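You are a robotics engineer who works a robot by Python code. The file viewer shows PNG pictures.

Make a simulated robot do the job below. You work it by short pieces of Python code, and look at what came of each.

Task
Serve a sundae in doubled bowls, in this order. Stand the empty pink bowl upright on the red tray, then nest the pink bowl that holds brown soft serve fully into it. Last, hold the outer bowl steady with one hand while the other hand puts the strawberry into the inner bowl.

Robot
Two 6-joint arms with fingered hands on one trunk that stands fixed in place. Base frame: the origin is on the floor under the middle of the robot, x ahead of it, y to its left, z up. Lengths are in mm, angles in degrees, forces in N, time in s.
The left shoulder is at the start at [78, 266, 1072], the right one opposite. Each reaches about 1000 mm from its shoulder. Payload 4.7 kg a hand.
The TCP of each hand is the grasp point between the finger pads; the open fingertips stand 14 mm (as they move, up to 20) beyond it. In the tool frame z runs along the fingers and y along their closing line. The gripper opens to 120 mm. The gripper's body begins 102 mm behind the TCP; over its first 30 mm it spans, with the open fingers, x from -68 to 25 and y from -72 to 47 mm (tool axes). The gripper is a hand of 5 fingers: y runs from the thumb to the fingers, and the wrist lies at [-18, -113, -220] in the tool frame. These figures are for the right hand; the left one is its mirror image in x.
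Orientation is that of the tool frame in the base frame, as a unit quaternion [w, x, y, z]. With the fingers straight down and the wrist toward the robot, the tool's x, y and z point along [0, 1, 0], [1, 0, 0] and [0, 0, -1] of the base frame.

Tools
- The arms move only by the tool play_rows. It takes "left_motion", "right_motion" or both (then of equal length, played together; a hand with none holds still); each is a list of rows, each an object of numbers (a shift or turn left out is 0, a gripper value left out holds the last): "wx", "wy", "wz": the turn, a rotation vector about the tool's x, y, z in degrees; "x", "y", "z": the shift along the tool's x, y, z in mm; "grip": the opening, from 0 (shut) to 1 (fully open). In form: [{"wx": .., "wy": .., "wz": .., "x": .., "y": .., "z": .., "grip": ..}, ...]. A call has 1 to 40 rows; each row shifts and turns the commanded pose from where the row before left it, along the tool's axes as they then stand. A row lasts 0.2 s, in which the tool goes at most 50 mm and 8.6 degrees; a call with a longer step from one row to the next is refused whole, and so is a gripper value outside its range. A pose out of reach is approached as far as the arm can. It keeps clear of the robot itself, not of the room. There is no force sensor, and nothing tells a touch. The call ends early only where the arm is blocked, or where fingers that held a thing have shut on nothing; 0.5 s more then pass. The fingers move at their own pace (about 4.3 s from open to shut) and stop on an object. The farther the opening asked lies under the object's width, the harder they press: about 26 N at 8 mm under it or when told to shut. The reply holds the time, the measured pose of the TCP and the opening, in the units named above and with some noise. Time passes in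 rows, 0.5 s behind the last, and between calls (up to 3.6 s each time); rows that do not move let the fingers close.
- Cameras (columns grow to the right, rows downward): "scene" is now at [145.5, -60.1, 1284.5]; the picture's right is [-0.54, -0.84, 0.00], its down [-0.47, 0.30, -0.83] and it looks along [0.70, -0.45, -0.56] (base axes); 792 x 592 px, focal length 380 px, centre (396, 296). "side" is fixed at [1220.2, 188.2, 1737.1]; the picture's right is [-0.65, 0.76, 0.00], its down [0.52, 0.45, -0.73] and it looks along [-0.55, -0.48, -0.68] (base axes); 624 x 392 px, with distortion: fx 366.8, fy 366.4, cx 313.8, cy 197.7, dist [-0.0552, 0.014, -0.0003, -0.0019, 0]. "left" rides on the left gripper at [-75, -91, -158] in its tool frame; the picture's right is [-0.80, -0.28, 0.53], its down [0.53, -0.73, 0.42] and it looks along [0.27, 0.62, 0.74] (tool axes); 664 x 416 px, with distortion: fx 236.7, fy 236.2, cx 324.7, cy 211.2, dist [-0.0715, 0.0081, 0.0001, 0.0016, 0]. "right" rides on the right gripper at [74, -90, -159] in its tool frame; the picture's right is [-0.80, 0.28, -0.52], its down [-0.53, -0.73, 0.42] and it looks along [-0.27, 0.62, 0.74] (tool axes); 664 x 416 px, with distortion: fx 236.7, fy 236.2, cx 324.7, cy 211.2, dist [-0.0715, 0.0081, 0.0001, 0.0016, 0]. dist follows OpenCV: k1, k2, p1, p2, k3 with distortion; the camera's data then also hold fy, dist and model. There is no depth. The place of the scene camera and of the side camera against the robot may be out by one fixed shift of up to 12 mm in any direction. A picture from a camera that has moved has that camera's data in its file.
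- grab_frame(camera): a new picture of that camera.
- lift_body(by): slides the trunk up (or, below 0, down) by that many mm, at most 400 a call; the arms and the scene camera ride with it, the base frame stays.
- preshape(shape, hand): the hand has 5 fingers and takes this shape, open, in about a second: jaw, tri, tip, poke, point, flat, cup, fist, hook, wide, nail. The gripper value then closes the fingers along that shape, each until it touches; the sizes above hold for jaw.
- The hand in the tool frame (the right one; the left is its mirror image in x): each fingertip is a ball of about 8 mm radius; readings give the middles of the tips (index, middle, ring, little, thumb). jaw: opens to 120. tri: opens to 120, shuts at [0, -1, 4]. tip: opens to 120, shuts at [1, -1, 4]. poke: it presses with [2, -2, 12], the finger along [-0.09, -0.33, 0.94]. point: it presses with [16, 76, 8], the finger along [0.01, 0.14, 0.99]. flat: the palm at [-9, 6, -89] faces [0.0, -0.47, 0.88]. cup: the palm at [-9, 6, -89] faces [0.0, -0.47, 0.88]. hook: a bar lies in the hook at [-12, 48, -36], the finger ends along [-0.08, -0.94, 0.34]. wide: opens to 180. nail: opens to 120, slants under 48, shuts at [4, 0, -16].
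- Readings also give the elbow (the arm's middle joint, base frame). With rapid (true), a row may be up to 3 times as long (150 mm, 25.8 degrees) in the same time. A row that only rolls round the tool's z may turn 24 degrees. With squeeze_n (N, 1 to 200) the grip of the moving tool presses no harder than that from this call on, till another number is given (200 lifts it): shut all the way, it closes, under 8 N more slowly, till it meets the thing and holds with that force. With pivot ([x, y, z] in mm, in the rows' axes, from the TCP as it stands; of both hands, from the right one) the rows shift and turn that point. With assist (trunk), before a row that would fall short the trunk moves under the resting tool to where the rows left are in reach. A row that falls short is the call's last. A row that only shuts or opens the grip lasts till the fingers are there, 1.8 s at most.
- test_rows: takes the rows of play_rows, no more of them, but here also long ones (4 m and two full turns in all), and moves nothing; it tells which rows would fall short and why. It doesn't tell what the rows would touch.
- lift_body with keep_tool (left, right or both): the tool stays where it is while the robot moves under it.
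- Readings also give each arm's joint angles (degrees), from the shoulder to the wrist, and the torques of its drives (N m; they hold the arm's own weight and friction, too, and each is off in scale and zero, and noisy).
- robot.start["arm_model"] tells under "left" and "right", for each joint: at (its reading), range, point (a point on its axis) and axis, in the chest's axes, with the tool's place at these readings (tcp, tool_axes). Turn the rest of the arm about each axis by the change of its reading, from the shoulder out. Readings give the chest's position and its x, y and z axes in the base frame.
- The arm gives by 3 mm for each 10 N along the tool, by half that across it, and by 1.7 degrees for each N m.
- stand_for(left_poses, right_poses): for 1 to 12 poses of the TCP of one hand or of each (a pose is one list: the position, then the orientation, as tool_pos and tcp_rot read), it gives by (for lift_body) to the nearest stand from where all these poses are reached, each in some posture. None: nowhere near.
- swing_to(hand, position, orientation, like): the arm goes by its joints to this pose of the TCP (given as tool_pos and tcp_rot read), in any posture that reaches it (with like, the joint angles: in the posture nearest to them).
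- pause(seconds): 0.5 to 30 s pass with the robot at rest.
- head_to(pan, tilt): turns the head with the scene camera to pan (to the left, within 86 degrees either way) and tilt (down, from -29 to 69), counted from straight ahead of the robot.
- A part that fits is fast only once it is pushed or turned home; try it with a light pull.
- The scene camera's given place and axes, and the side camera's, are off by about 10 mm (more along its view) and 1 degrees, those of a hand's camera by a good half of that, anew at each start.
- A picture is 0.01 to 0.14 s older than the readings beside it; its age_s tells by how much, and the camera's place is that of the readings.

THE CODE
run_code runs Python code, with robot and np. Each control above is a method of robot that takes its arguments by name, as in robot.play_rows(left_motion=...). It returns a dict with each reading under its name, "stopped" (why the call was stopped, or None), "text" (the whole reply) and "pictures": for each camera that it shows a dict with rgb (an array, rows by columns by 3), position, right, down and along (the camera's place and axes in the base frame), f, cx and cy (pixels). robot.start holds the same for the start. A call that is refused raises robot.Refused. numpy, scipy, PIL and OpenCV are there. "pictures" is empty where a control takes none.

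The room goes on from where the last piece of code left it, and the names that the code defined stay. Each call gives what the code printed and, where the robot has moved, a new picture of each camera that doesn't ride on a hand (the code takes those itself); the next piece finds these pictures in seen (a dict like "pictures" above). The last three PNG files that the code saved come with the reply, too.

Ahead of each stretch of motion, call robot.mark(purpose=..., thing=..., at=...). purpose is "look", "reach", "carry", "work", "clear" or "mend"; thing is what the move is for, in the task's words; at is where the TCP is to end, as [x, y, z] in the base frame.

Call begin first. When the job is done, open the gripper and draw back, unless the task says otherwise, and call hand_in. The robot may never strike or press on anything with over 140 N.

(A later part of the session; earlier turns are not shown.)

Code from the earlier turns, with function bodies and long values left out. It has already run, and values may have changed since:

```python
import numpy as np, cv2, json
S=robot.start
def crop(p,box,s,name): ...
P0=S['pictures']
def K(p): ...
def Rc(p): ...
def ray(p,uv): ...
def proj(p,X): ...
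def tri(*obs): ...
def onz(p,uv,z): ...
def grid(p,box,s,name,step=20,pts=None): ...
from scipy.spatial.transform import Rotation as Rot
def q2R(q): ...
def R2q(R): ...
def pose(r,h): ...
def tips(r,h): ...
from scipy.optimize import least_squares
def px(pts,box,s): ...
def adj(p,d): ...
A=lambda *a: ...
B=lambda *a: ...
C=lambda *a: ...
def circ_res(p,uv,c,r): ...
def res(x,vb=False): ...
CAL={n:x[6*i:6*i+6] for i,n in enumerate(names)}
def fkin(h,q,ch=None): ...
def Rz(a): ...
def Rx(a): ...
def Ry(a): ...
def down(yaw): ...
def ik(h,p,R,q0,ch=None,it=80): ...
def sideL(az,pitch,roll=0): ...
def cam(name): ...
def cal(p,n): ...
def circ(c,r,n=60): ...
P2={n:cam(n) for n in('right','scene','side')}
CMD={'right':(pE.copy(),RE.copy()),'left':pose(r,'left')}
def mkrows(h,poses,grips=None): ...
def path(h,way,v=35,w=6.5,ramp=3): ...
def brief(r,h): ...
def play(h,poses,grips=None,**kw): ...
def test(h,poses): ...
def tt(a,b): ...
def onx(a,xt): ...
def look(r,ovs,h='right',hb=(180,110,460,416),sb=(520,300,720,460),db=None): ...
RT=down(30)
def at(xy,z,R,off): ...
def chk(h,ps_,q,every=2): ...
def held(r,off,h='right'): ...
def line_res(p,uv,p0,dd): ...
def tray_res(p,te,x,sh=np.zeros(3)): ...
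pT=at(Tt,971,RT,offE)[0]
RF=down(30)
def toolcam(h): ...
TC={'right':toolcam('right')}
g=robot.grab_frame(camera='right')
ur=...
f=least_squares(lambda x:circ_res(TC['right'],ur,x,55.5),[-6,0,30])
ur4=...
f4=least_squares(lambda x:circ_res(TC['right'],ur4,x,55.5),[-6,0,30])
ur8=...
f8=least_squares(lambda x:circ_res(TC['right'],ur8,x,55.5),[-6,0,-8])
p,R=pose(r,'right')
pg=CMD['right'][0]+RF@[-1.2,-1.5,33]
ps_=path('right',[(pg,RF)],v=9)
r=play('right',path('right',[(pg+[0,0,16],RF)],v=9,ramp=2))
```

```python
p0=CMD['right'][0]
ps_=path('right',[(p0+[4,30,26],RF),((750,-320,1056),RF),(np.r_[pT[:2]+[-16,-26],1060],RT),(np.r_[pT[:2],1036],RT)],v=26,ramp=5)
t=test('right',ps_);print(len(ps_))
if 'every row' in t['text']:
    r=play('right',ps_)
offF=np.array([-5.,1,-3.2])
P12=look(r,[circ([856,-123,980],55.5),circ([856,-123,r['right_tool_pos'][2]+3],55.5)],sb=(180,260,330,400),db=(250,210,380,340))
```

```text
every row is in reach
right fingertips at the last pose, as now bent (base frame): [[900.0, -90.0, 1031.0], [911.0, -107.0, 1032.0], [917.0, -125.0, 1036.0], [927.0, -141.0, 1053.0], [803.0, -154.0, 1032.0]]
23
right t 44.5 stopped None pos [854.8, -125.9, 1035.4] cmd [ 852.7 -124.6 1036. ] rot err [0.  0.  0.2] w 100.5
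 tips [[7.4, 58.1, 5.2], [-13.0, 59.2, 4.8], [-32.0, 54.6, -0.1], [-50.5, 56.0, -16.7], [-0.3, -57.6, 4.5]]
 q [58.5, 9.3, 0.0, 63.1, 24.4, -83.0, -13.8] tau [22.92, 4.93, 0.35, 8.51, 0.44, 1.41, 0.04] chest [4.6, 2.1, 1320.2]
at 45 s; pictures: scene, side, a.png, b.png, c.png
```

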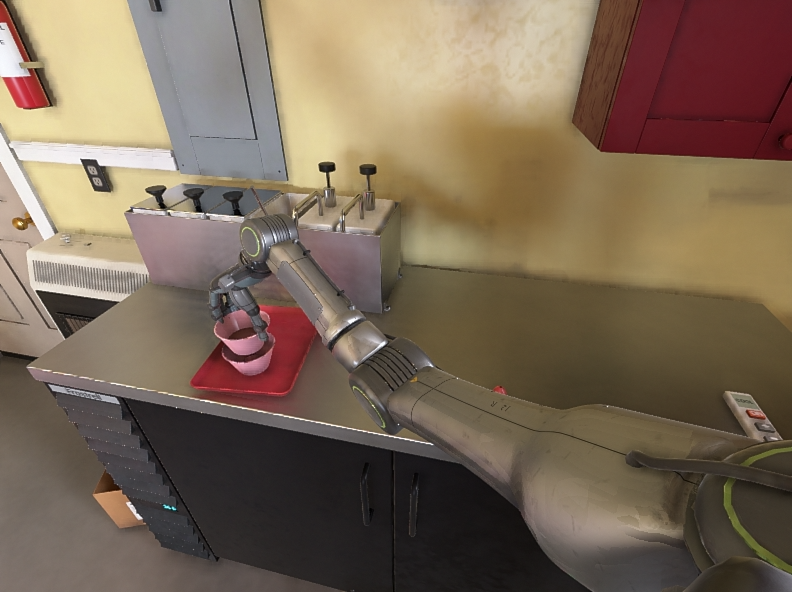

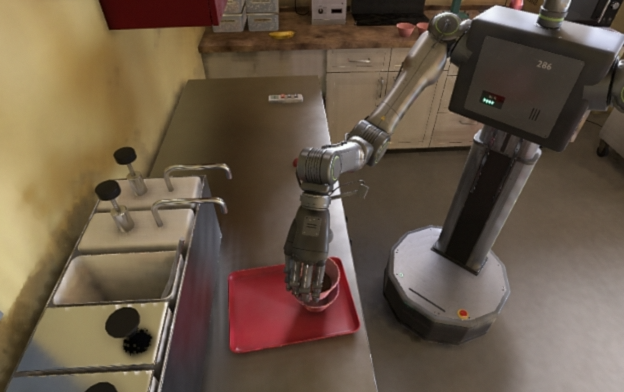

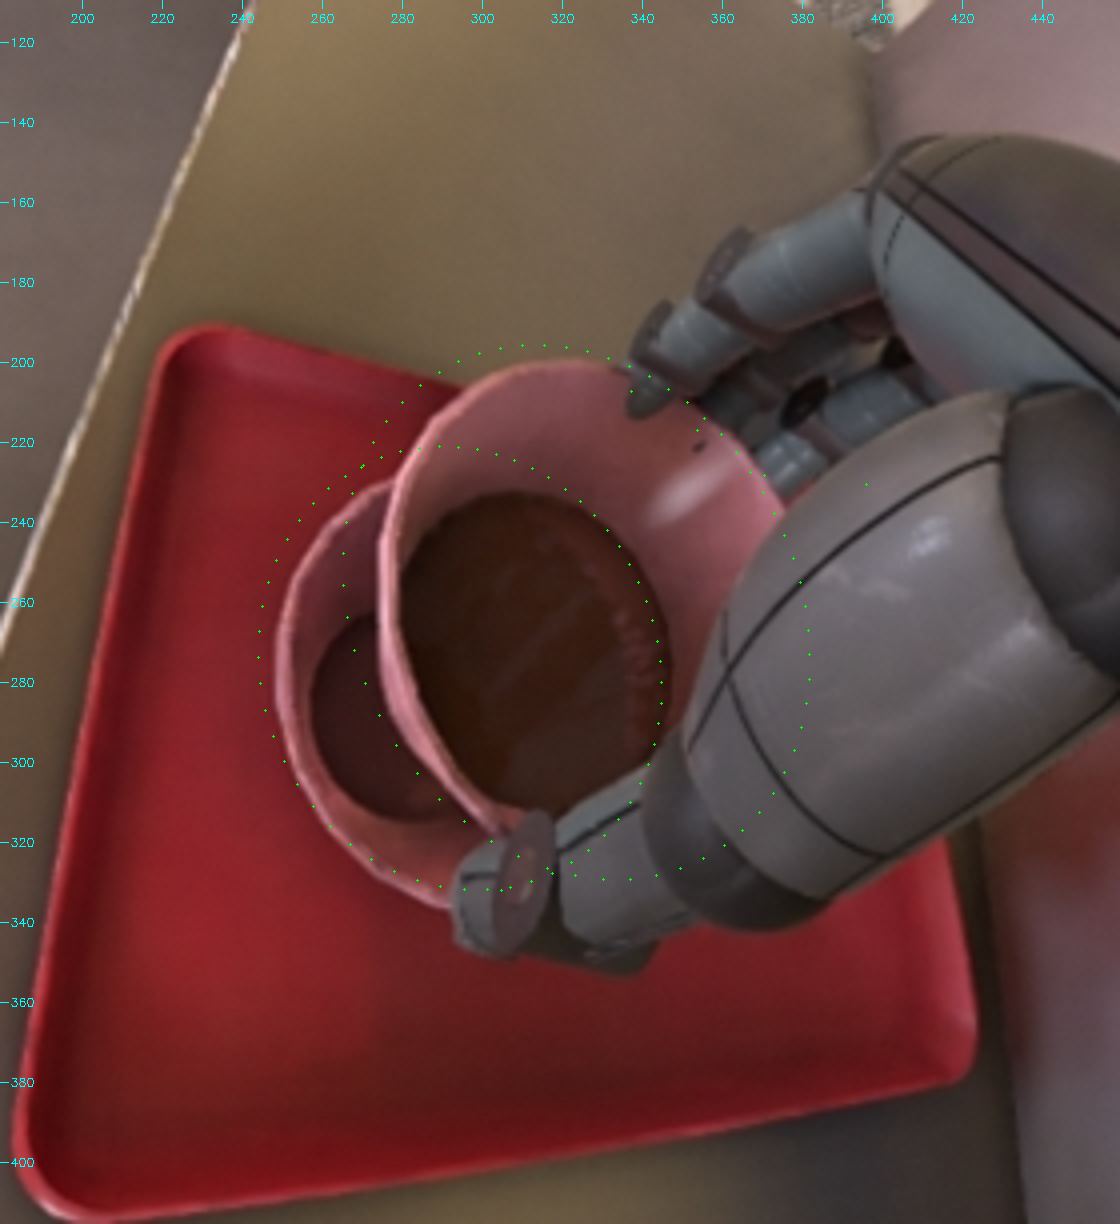

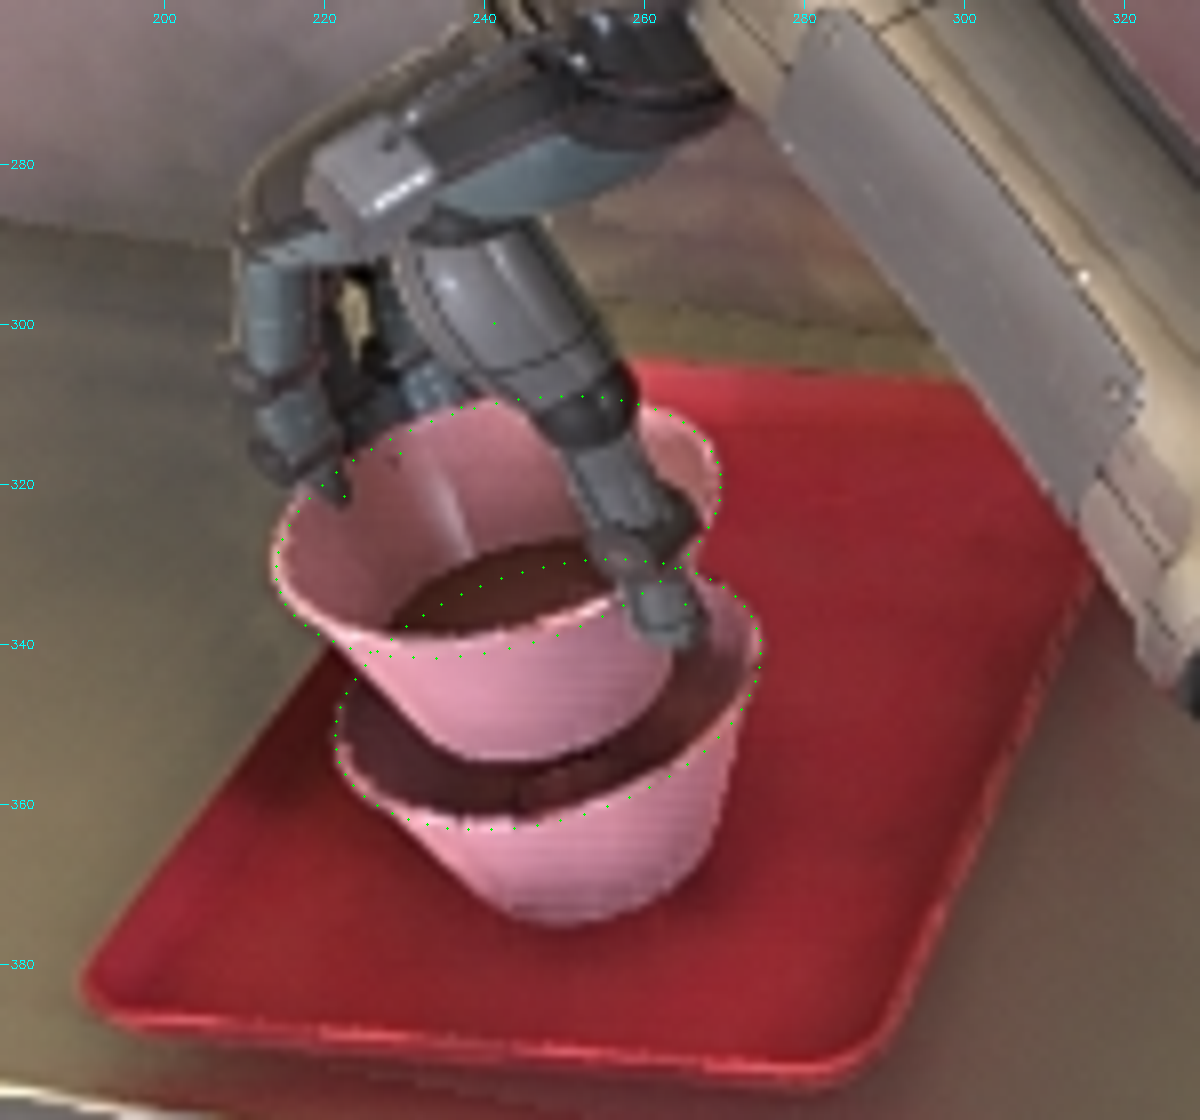

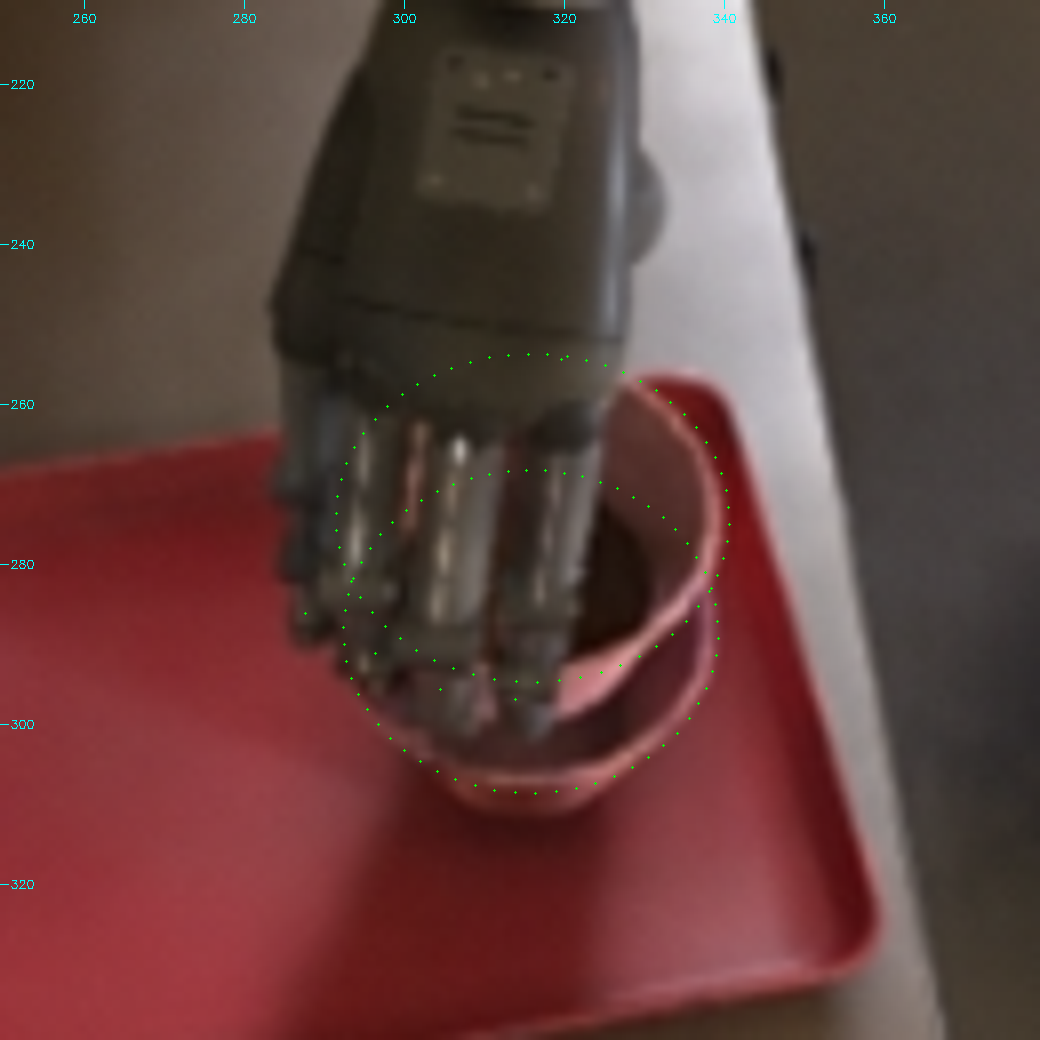

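```python
pr,ps,pd=[cal(P12[n],n) for n in('right','scene','side')]
ui=px([(377,560),(393,475),(432,414),(490,373),(560,358),(615,365),(700,408),(785,510),(383,660),(440,775),(485,828)],(180,110),4)
uo=px([(385,480),(330,520),(292,575),(275,655),(283,735),(315,812),(370,873),(445,908)],(180,110),4)
fi=least_squares(lambda x:np.r_[circ_res(TC['right'],ui,x,55.5),(x[2]+2.2)*2],[-6,0,-3]);print('inner in tool',fi.x,fi.fun)
fo=least_squares(lambda x:np.r_[circ_res(TC['right'],uo,x,55.5),(x[2]-56)*2],[-6,0,56]);print('outer in tool',fo.x,fo.fun)
si=px([(271,560),(295,490),(400,420),(480,399),(660,405),(705,432),(722,480),(300,610),(400,647),(500,641),(600,610)],(180,260),8)
so=px([(335,735),(360,790),(430,823),(520,826),(620,798),(710,742),(760,650),(735,595)],(180,260),8)
di=px([(625,372),(690,415),(725,520),(695,600),(640,655)],(250,210),8)
do=px([(716,620),(700,700),(640,757),(540,790),(440,763)],(250,210),8)
bi=px([(450,750),(510,762),(580,748),(640,715)],(180,260),8);bo=px([(510,912),(560,926),(630,915),(690,875)],(180,260),8)
a=least_squares(lambda x:np.r_[circ_res(ps,si,x,56),circ_res(pd,di,x,56)],[856,-123,1038]);print(a.x,a.fun)
b=least_squares(lambda x:np.r_[circ_res(ps,so,x,56),circ_res(pd,do,x,56)],[856,-123,980]);print(b.x,b.fun)
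print(circ_res(ps,bi,a.x-[0,0,58.3],32.8),circ_res(ps,bo,b.x-[0,0,58.3],32.8))
```

```text
inner in tool [-5.15  4.05 -2.15] [ 0.65 -0.12 -0.07  0.03 -0.04 -0.15 -0.05  0.6  -0.39  0.3  -0.16  0.09]
outer in tool [-4.34  1.07 55.99] [-0.05 -0.05 -0.38  0.28  0.38 -0.05 -0.34  0.02 -0.03]
[ 857.45 -123.38 1040.89] [ 0.12  0.77  0.27 -0.45 -0.59 -0.11  0.18 -0.4  -0.04  0.09  0.32 -0.12  0.36 -0.3  -0.54  0.15]
[ 855.21 -123.3   982.07] [-0.22 -0.05  0.1   0.17 -0.06 -0.18 -0.42 -0.55 -0.65 -0.09 -0.3   0.2  -0.52]
[0.47 0.4  0.22 0.2 ] [-0.09  0.45  0.74  0.39]
at 45 s; pictures: none, as the robot has not moved
```

```python
p0=CMD['right'][0];pN=p0+[-1.3,-.4,-42.5]
r=play('right',path('right',[(pN,RT)],v=7))
P13=look(r,[circ([855.2,-123.3,982],56),circ([855.2,-123.3,r['right_tool_pos'][2]+5.5],56)],sb=(180,270,330,400),db=(250,210,380,340))
```

```text
right t 46.7 stopped None pos [852.5, -126.8, 993.9] cmd [ 851.4 -125.   993.5] rot err [0.  0.  0.2] w 101.5
 tips [[7.4, 58.1, 5.2], [-13.0, 59.2, 4.8], [-32.0, 54.6, -0.1], [-50.5, 56.0, -16.7], [-0.3, -57.6, 4.5]]
 q [56.0, 8.3, 0.0, 61.1, 23.7, -78.9, -15.6] tau [23.17, 4.23, 0.48, 8.8, 0.41, 1.35, -0.01] chest [4.5, 2.1, 1320.2]
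at 47 s; pictures: scene, side, a.png, b.png, c.png
```

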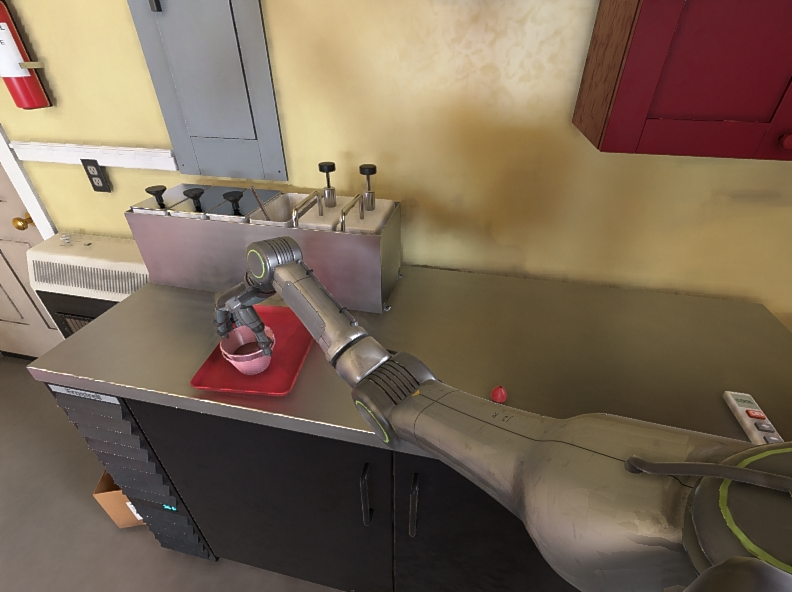

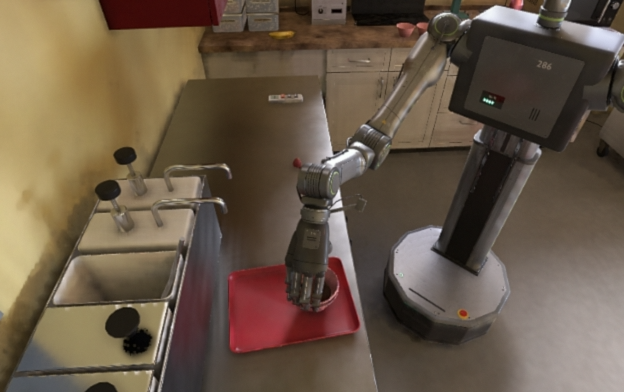

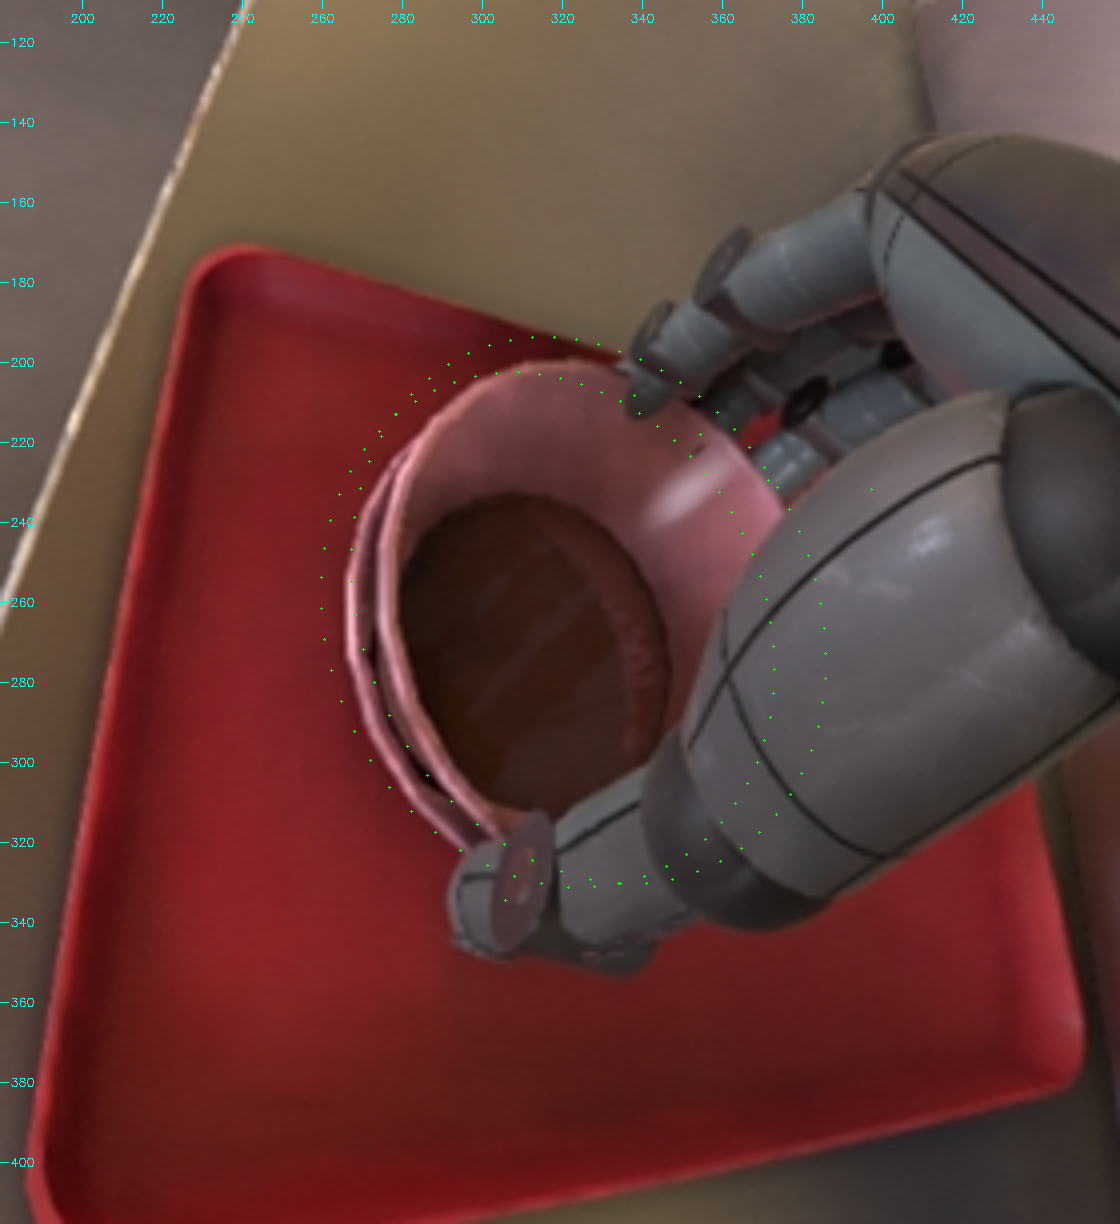

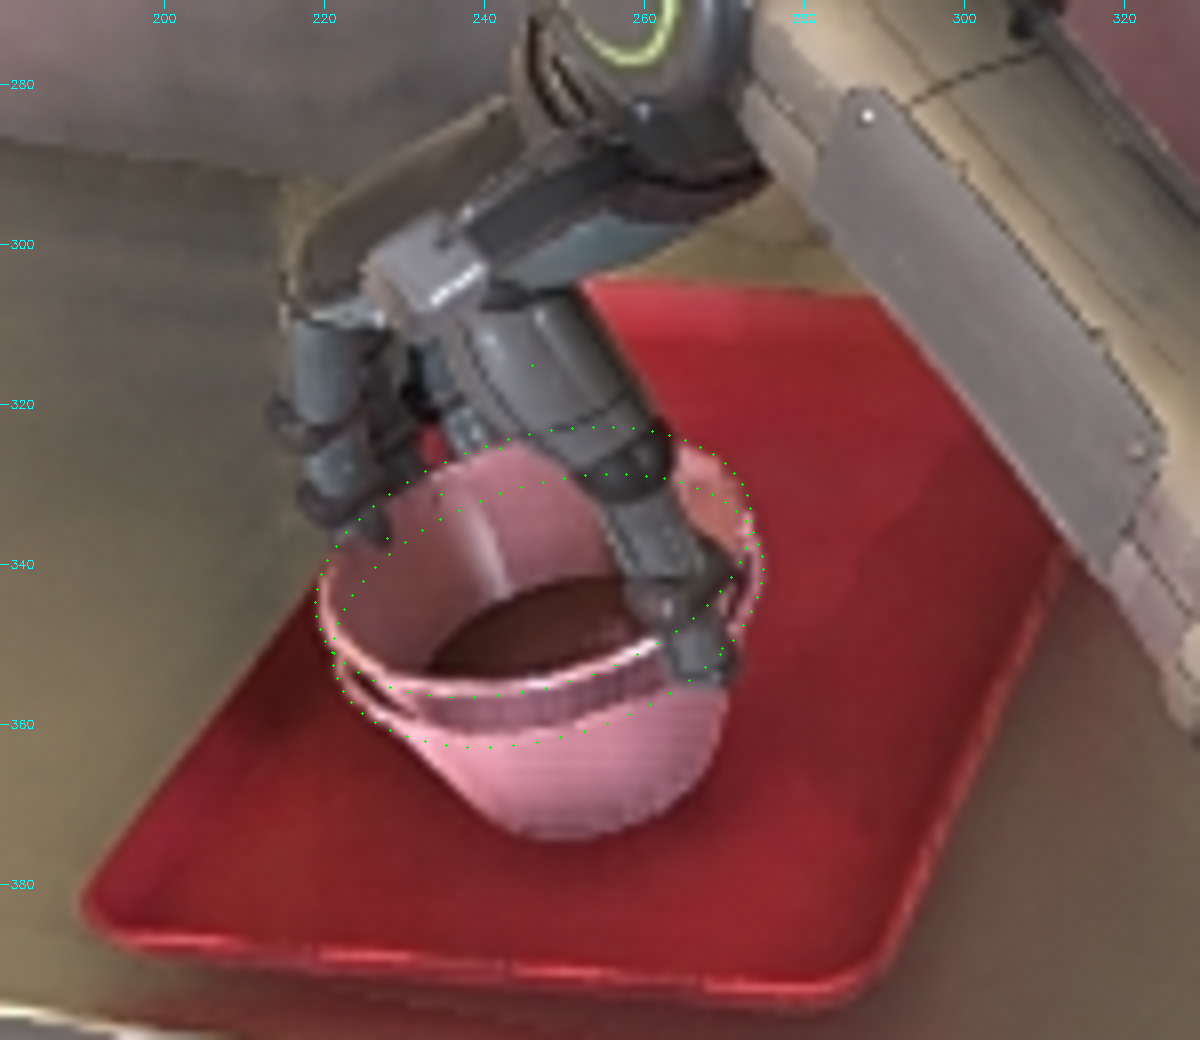

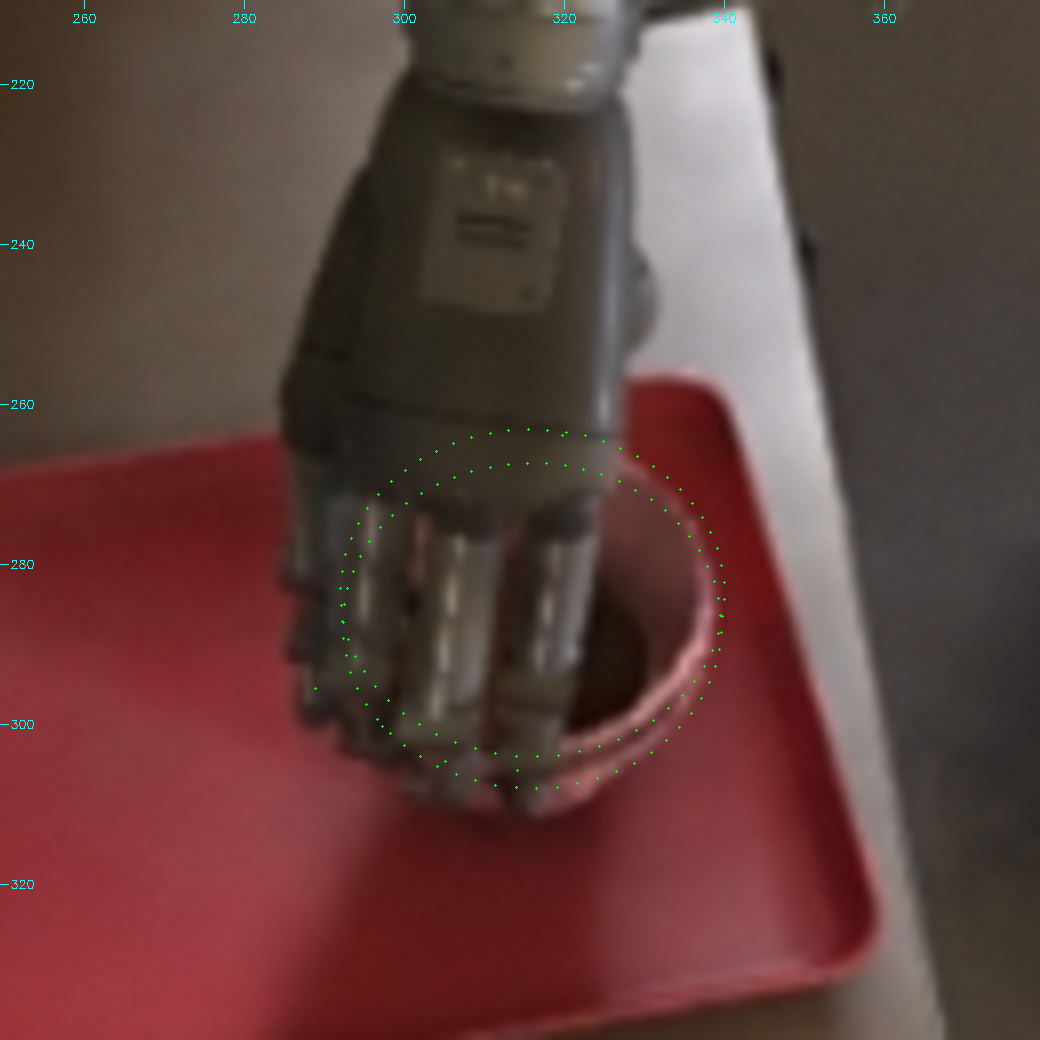

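```python
robot.mark(purpose='clear',thing='pink bowl that holds brown soft serve',at=[float(v) for v in pN])
r=play('right',[(pN,RT)]*4,[.58,.605,.63,.76])
P14=look(r,[circ([855.2,-123.3,982],56,12)],sb=(180,270,330,400),db=(250,210,380,340))
```

```text
right t 53.5 stopped None pos [851.7, -125.5, 993.7] cmd [ 851.4 -125.   993.5] rot err [0.  0.  0.2] w 131.5
 tips [[6.8, 72.1, 1.7], [-13.6, 77.0, 0.1], [-32.7, 77.8, -4.8], [-51.0, 72.4, -27.1], [0.0, -77.9, -2.4]]
 q [55.9, 8.3, 0.0, 61.3, 23.6, -78.9, -15.5] tau [22.77, 4.43, -0.09, 8.8, 0.33, 1.28, 0.01] chest [4.5, 2.1, 1320.2]
at 54 s; pictures: scene, side, a.png, b.png, c.png
```

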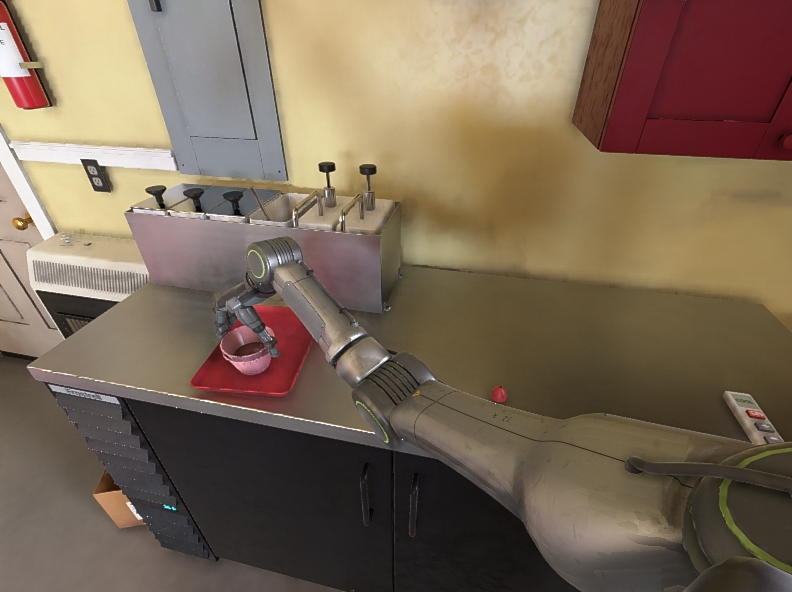

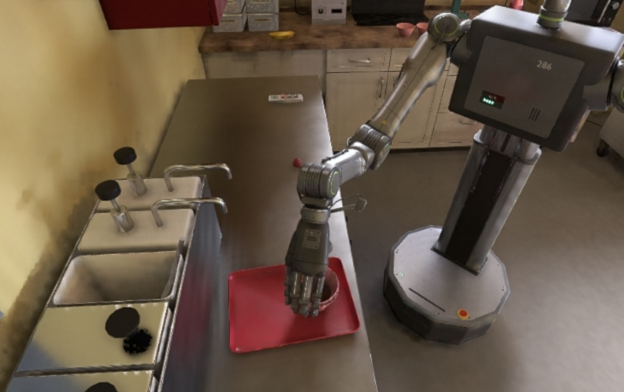

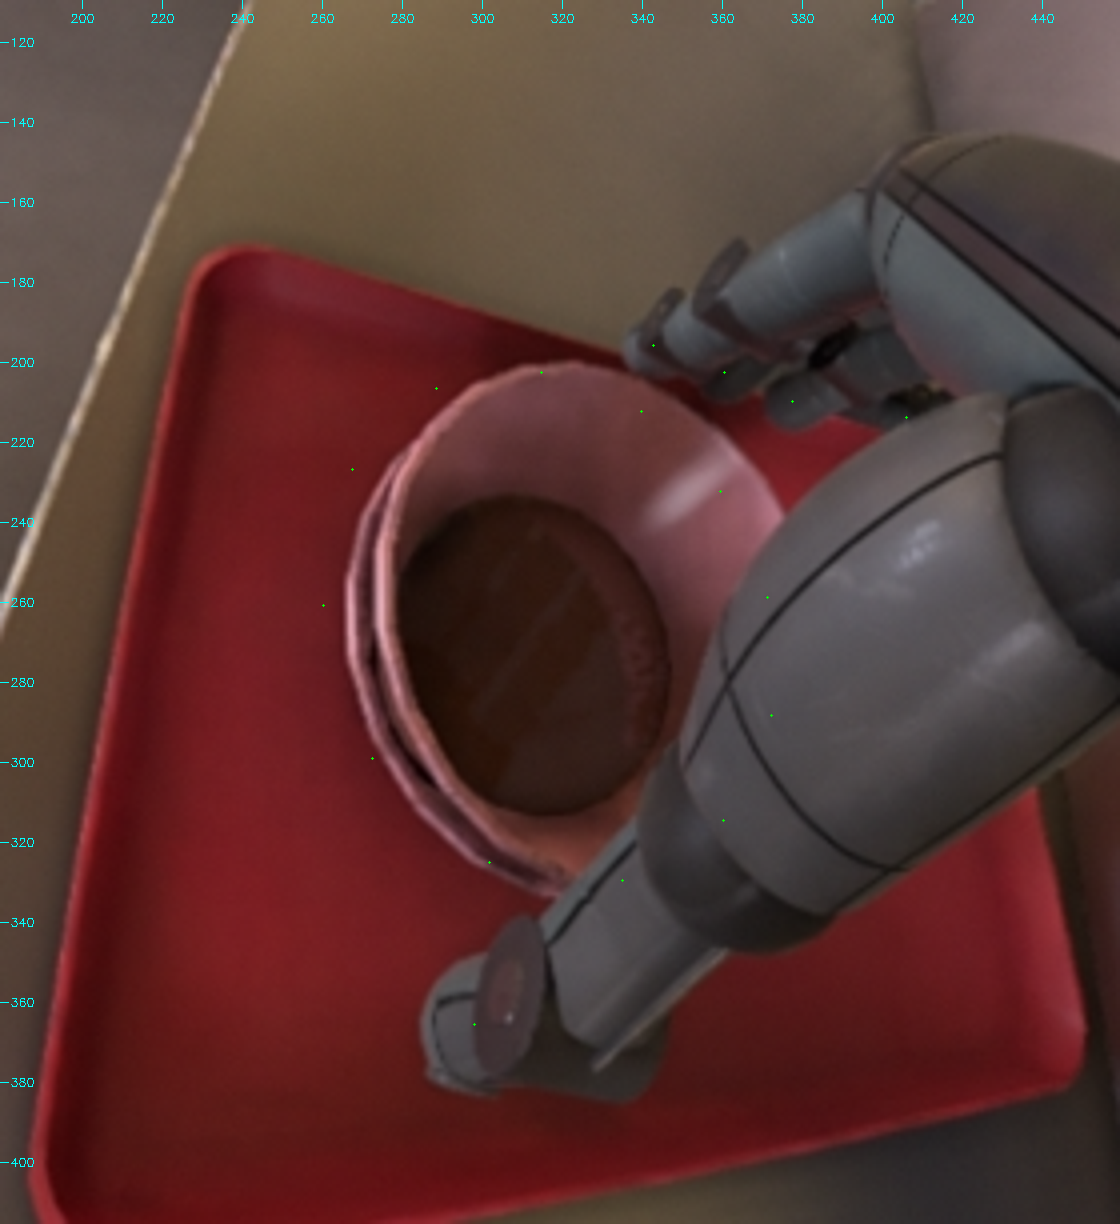

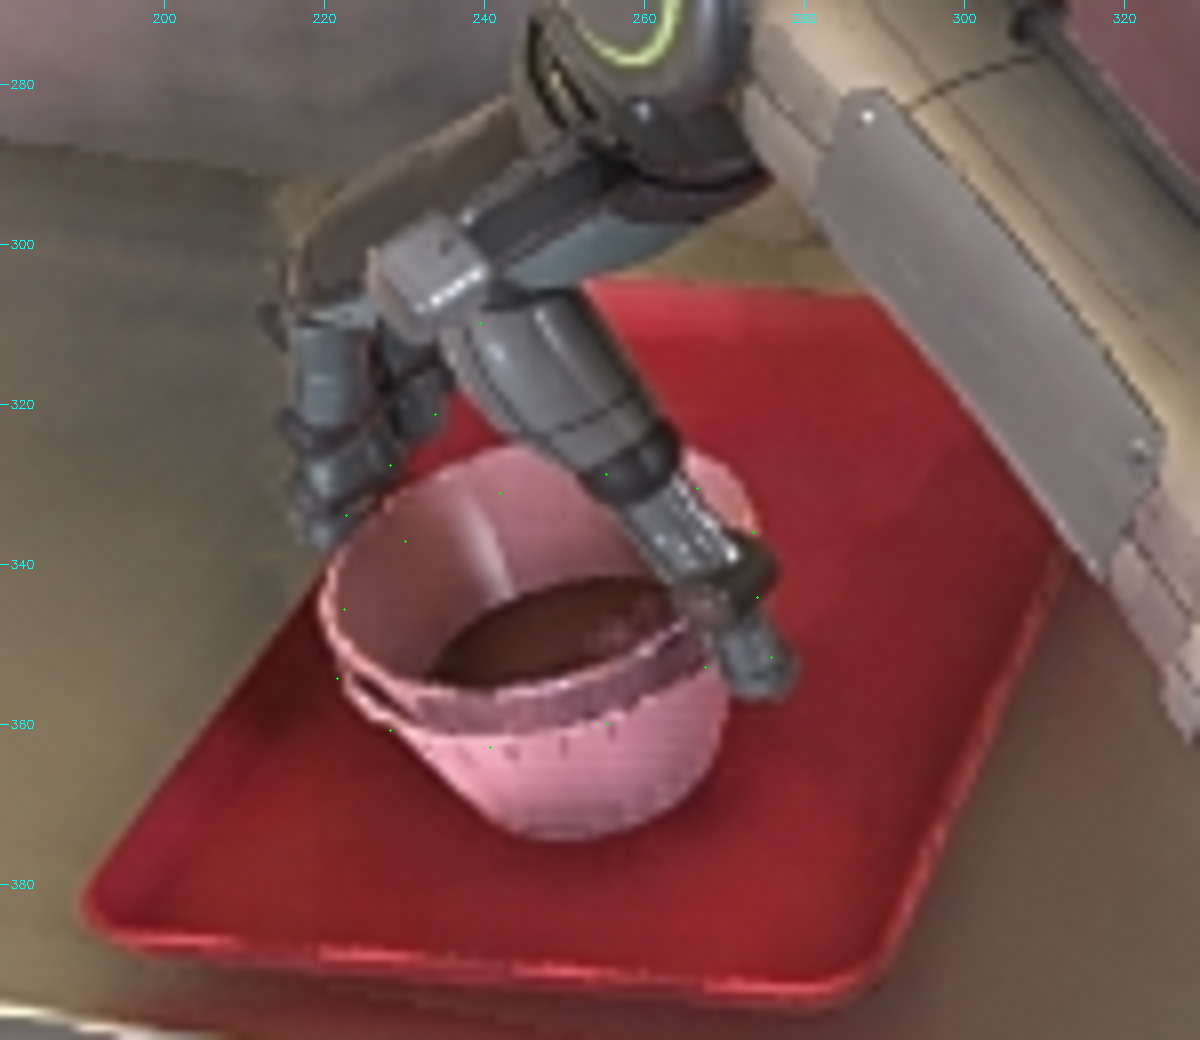

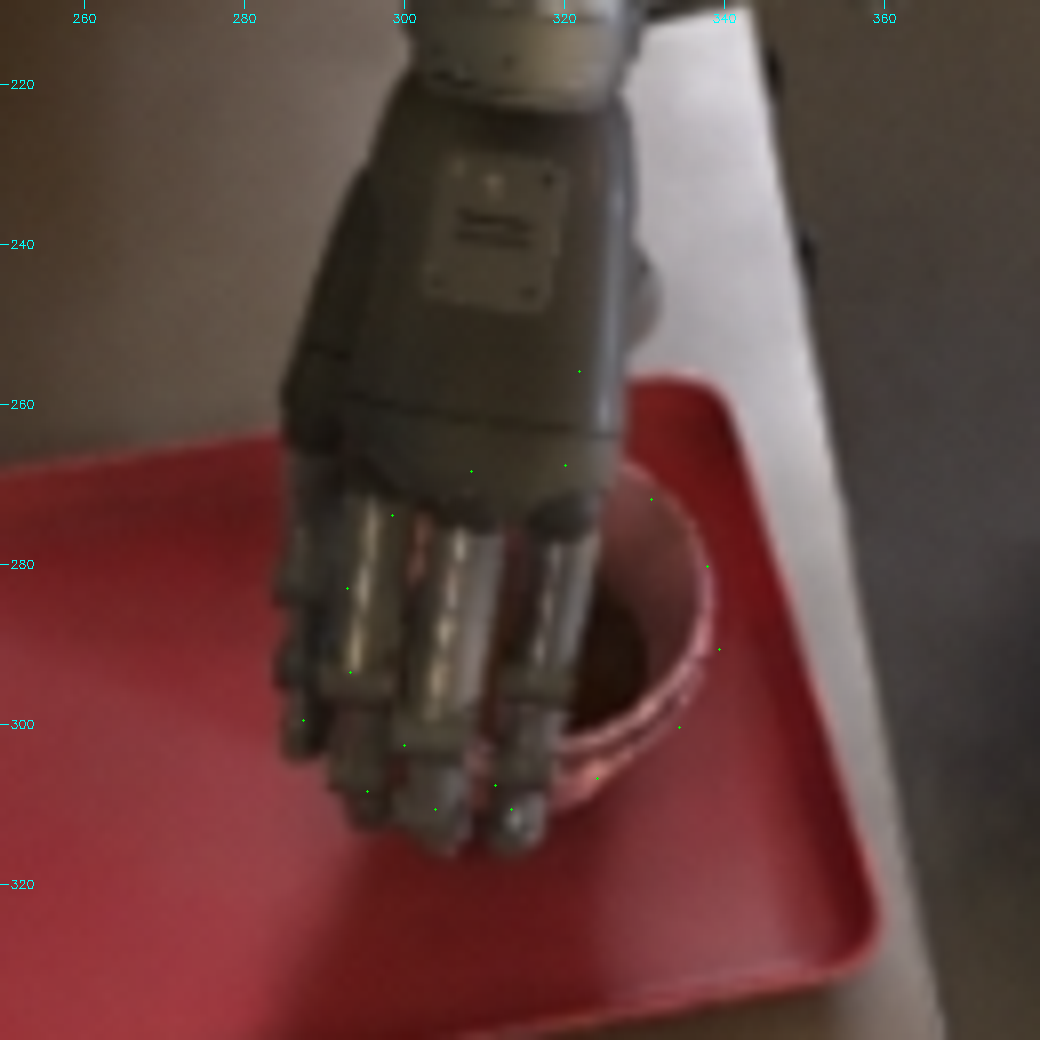

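```python
def avg(n,k=6):
    L=[cam(n) for i in range(k)];p=dict(L[0]);p['rgb']=np.mean([l['rgb'] for l in L],0);return p
ar,as_=avg('right'),avg('scene')
grid(dict(rgb=(ar['rgb']/255)**.8*255),(255,190,385,345),8,'a.png')
grid(as_,(210,315,290,385),14,'b.png',step=10)
grid(dict(rgb=(P2['right']['rgb']/255)**.8*255),(425,275,515,375),11,'c.png',step=10)
```

```text
at 54 s; pictures: a.png, b.png, c.png
```

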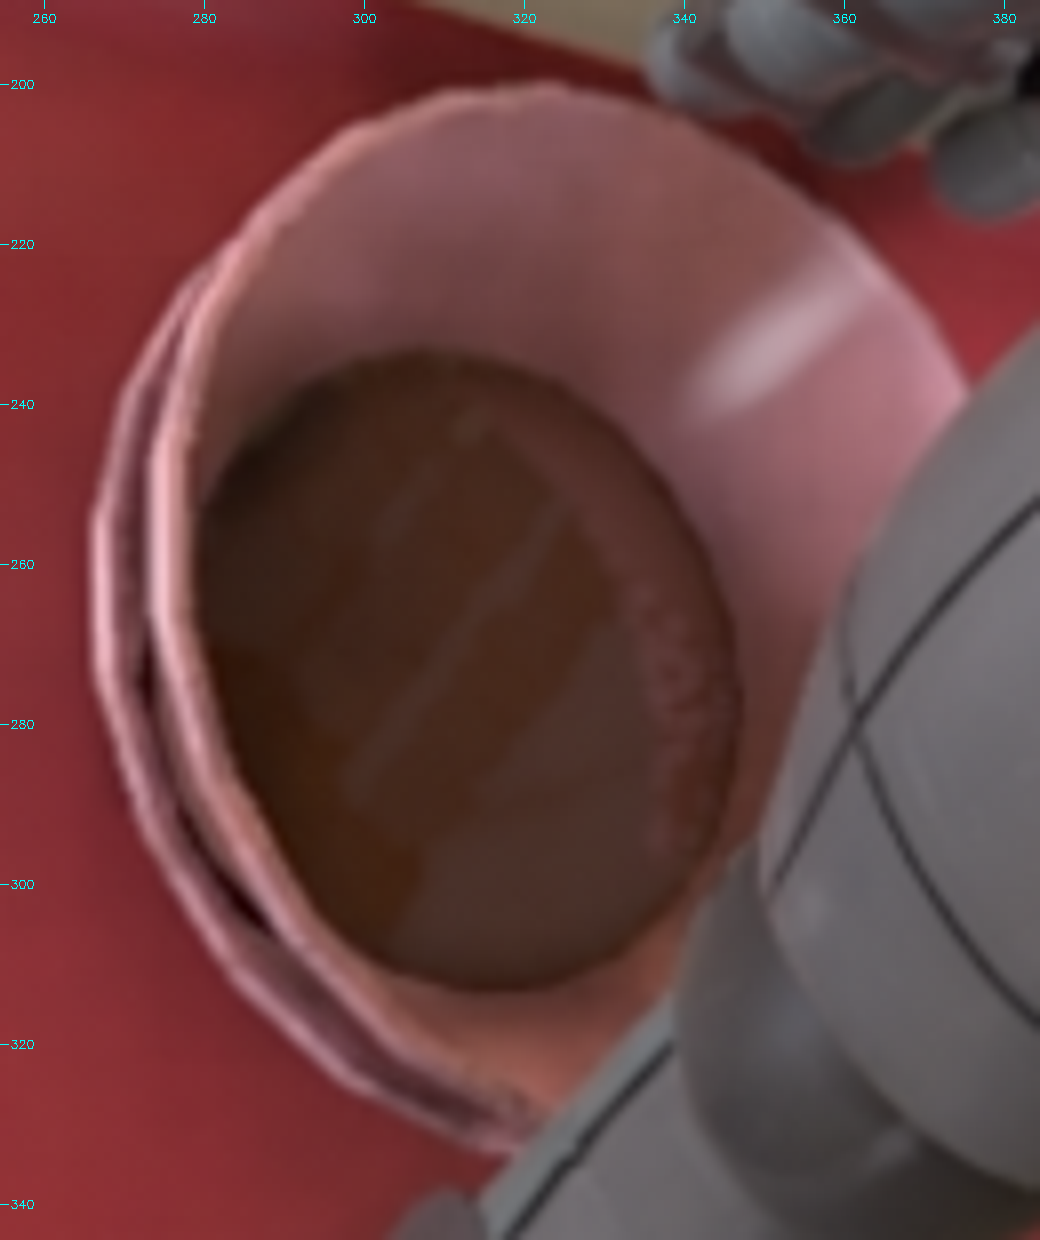

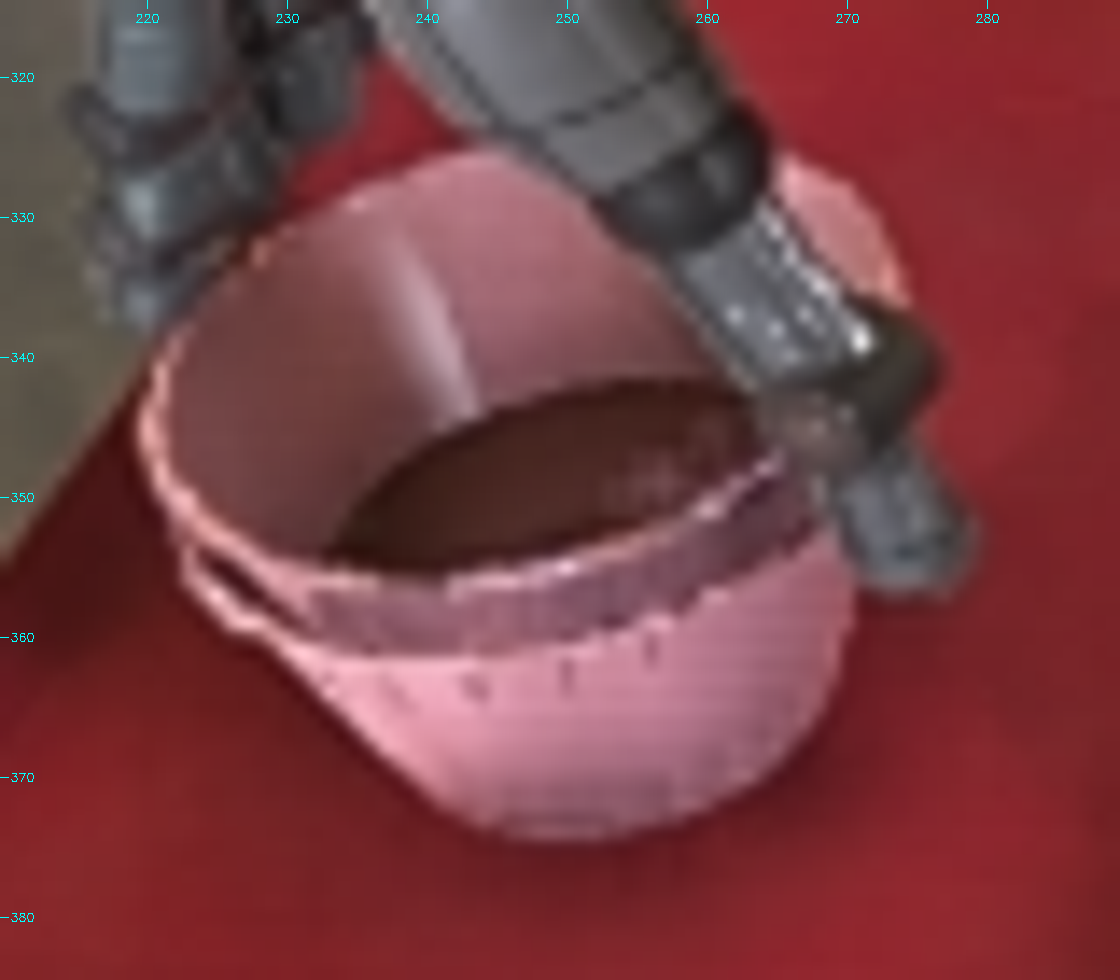

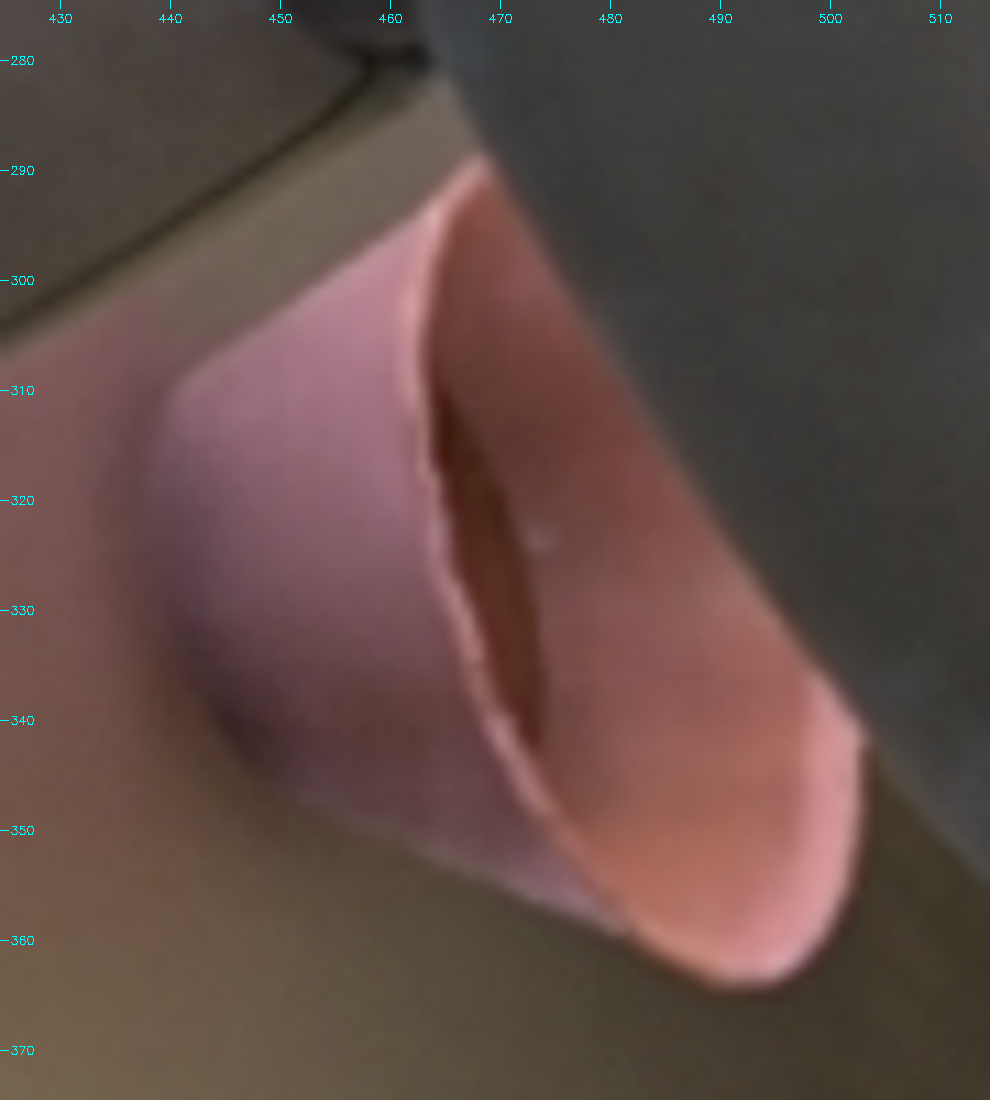

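```python
def circ3_res(p,uv,c,r,tilt,M=None):
    t=np.linspace(0,2*np.pi,361);X=np.c_[r*np.cos(t),r*np.sin(t),0*t]@Rot.from_rotvec(np.radians([tilt[0],tilt[1],0])).as_matrix().T+c
    U=proj(p,X);out=[]
    for q in uv:
        i=np.argmin(np.linalg.norm((U[:-1]+U[1:])/2-q,axis=1));d=U[i+1]-U[i];d/=np.linalg.norm(d);e=q-U[i];out.append(d[0]*e[1]-d[1]*e[0])
    return np.array(out)
pr,ps,pd=[cal(P14[n],n) for n in('right','scene','side')]
ri=px([(150,560),(158,420),(205,290),(265,200),(345,130),(440,90),(555,82),(670,110),(760,160),(850,230),(920,308),(965,385),(170,700),(225,850),(320,990),(420,1080)],(255,190),8)
ro=px([(90,560),(118,400),(165,310),(97,690),(145,845),(225,972),(350,1090),(480,1150)],(255,190),8)
rl=px([(230,455),(320,372),(430,346),(540,375),(640,455),(712,570),(745,710),(725,850),(660,930),(580,978),(500,993),(400,975)],(255,190),8)
si=px([(135,425),(175,325),(260,240),(360,190),(470,150),(800,158),(865,200),(905,290),(175,520),(250,568),(420,597),(570,577),(710,520)],(210,315),14)
so=px([(178,570),(230,628),(350,668),(500,666),(650,633),(780,565)],(210,315),14)
sl=px([(335,540),(400,460),(500,408),(620,381),(730,388)],(210,315),14)
def ff(x):
    ci,co,sh,tl=x[:3],x[3:6],x[6:9],x[9:11]
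    cl=ci+Rot.from_rotvec(np.radians([*tl,0])).as_matrix()@[0,0,-x[11]]
    return np.r_[circ3_res(pr,ri,ci+sh,55.5,tl),circ3_res(pr,ro,co+sh,55.5,(0,0)),circ3_res(ps,si,ci,56,tl),circ3_res(ps,so,co,56,(0,0)),circ3_res(pr,rl,cl+sh,x[12],(0,0)),circ3_res(ps,sl,cl,x[12],(0,0)),(co[2]-981.5)]
f=least_squares(ff,[855,-123,997,855,-123,981.5,0,-6,-1,0,0,38,37]);print(f.x,f.fun.std(),np.sqrt(np.diag(np.linalg.inv(f.jac.T@f.jac)))*.4)
print('inner-outer',f.x[:3]-f.x[3:6])
```

```text
[ 855.39 -123.87  997.21  855.9  -123.55  981.59   -0.06   -5.37    0.2     1.38    0.65   37.1    37.66] 0.2920236976599292 [0.99 0.3  0.83 0.77 0.33 0.4  0.94 0.3  0.85 0.28 0.3  0.47 0.22]
inner-outer [-0.51 -0.32 15.62]
at 54 s; pictures: none, as the robot has not moved
```

```python
pU=pN+RT@[0,1.6,0]+[0,0,21]
robot.mark(purpose='work',thing='pink bowl that holds brown soft serve',at=[float(pU[0]),float(pU[1]),1003.])
ps_=[(pN+(pU-pN)*s,RT) for s in(.25,.6,.88,1,1)]
r=play('right',ps_,[None,None,.66,.6,.505],squeeze_n=20)
P15=look(r,[circ([855.4,-129.2,997],55.5,12)],sb=(180,270,330,400))
```

```text
right t 56.3 stopped None pos [852.8, -124.8, 1014.6] cmd [ 852.8 -124.2 1014.5] rot err [0.  0.  0.2] w 90.6
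 tips [[6.7, 53.7, 5.0], [-12.5, 53.0, 4.9], [-32.8, 54.7, 0.5], [-50.9, 54.8, -15.3], [-0.3, -54.2, 3.9]]
 q [57.2, 8.7, 0.0, 62.1, 24.0, -80.9, -14.7] tau [22.82, 4.33, 0.07, 8.81, 0.34, 1.2, 0.03] chest [4.5, 2.1, 1320.2]
at 56 s; pictures: scene, side, a.png, b.png
```

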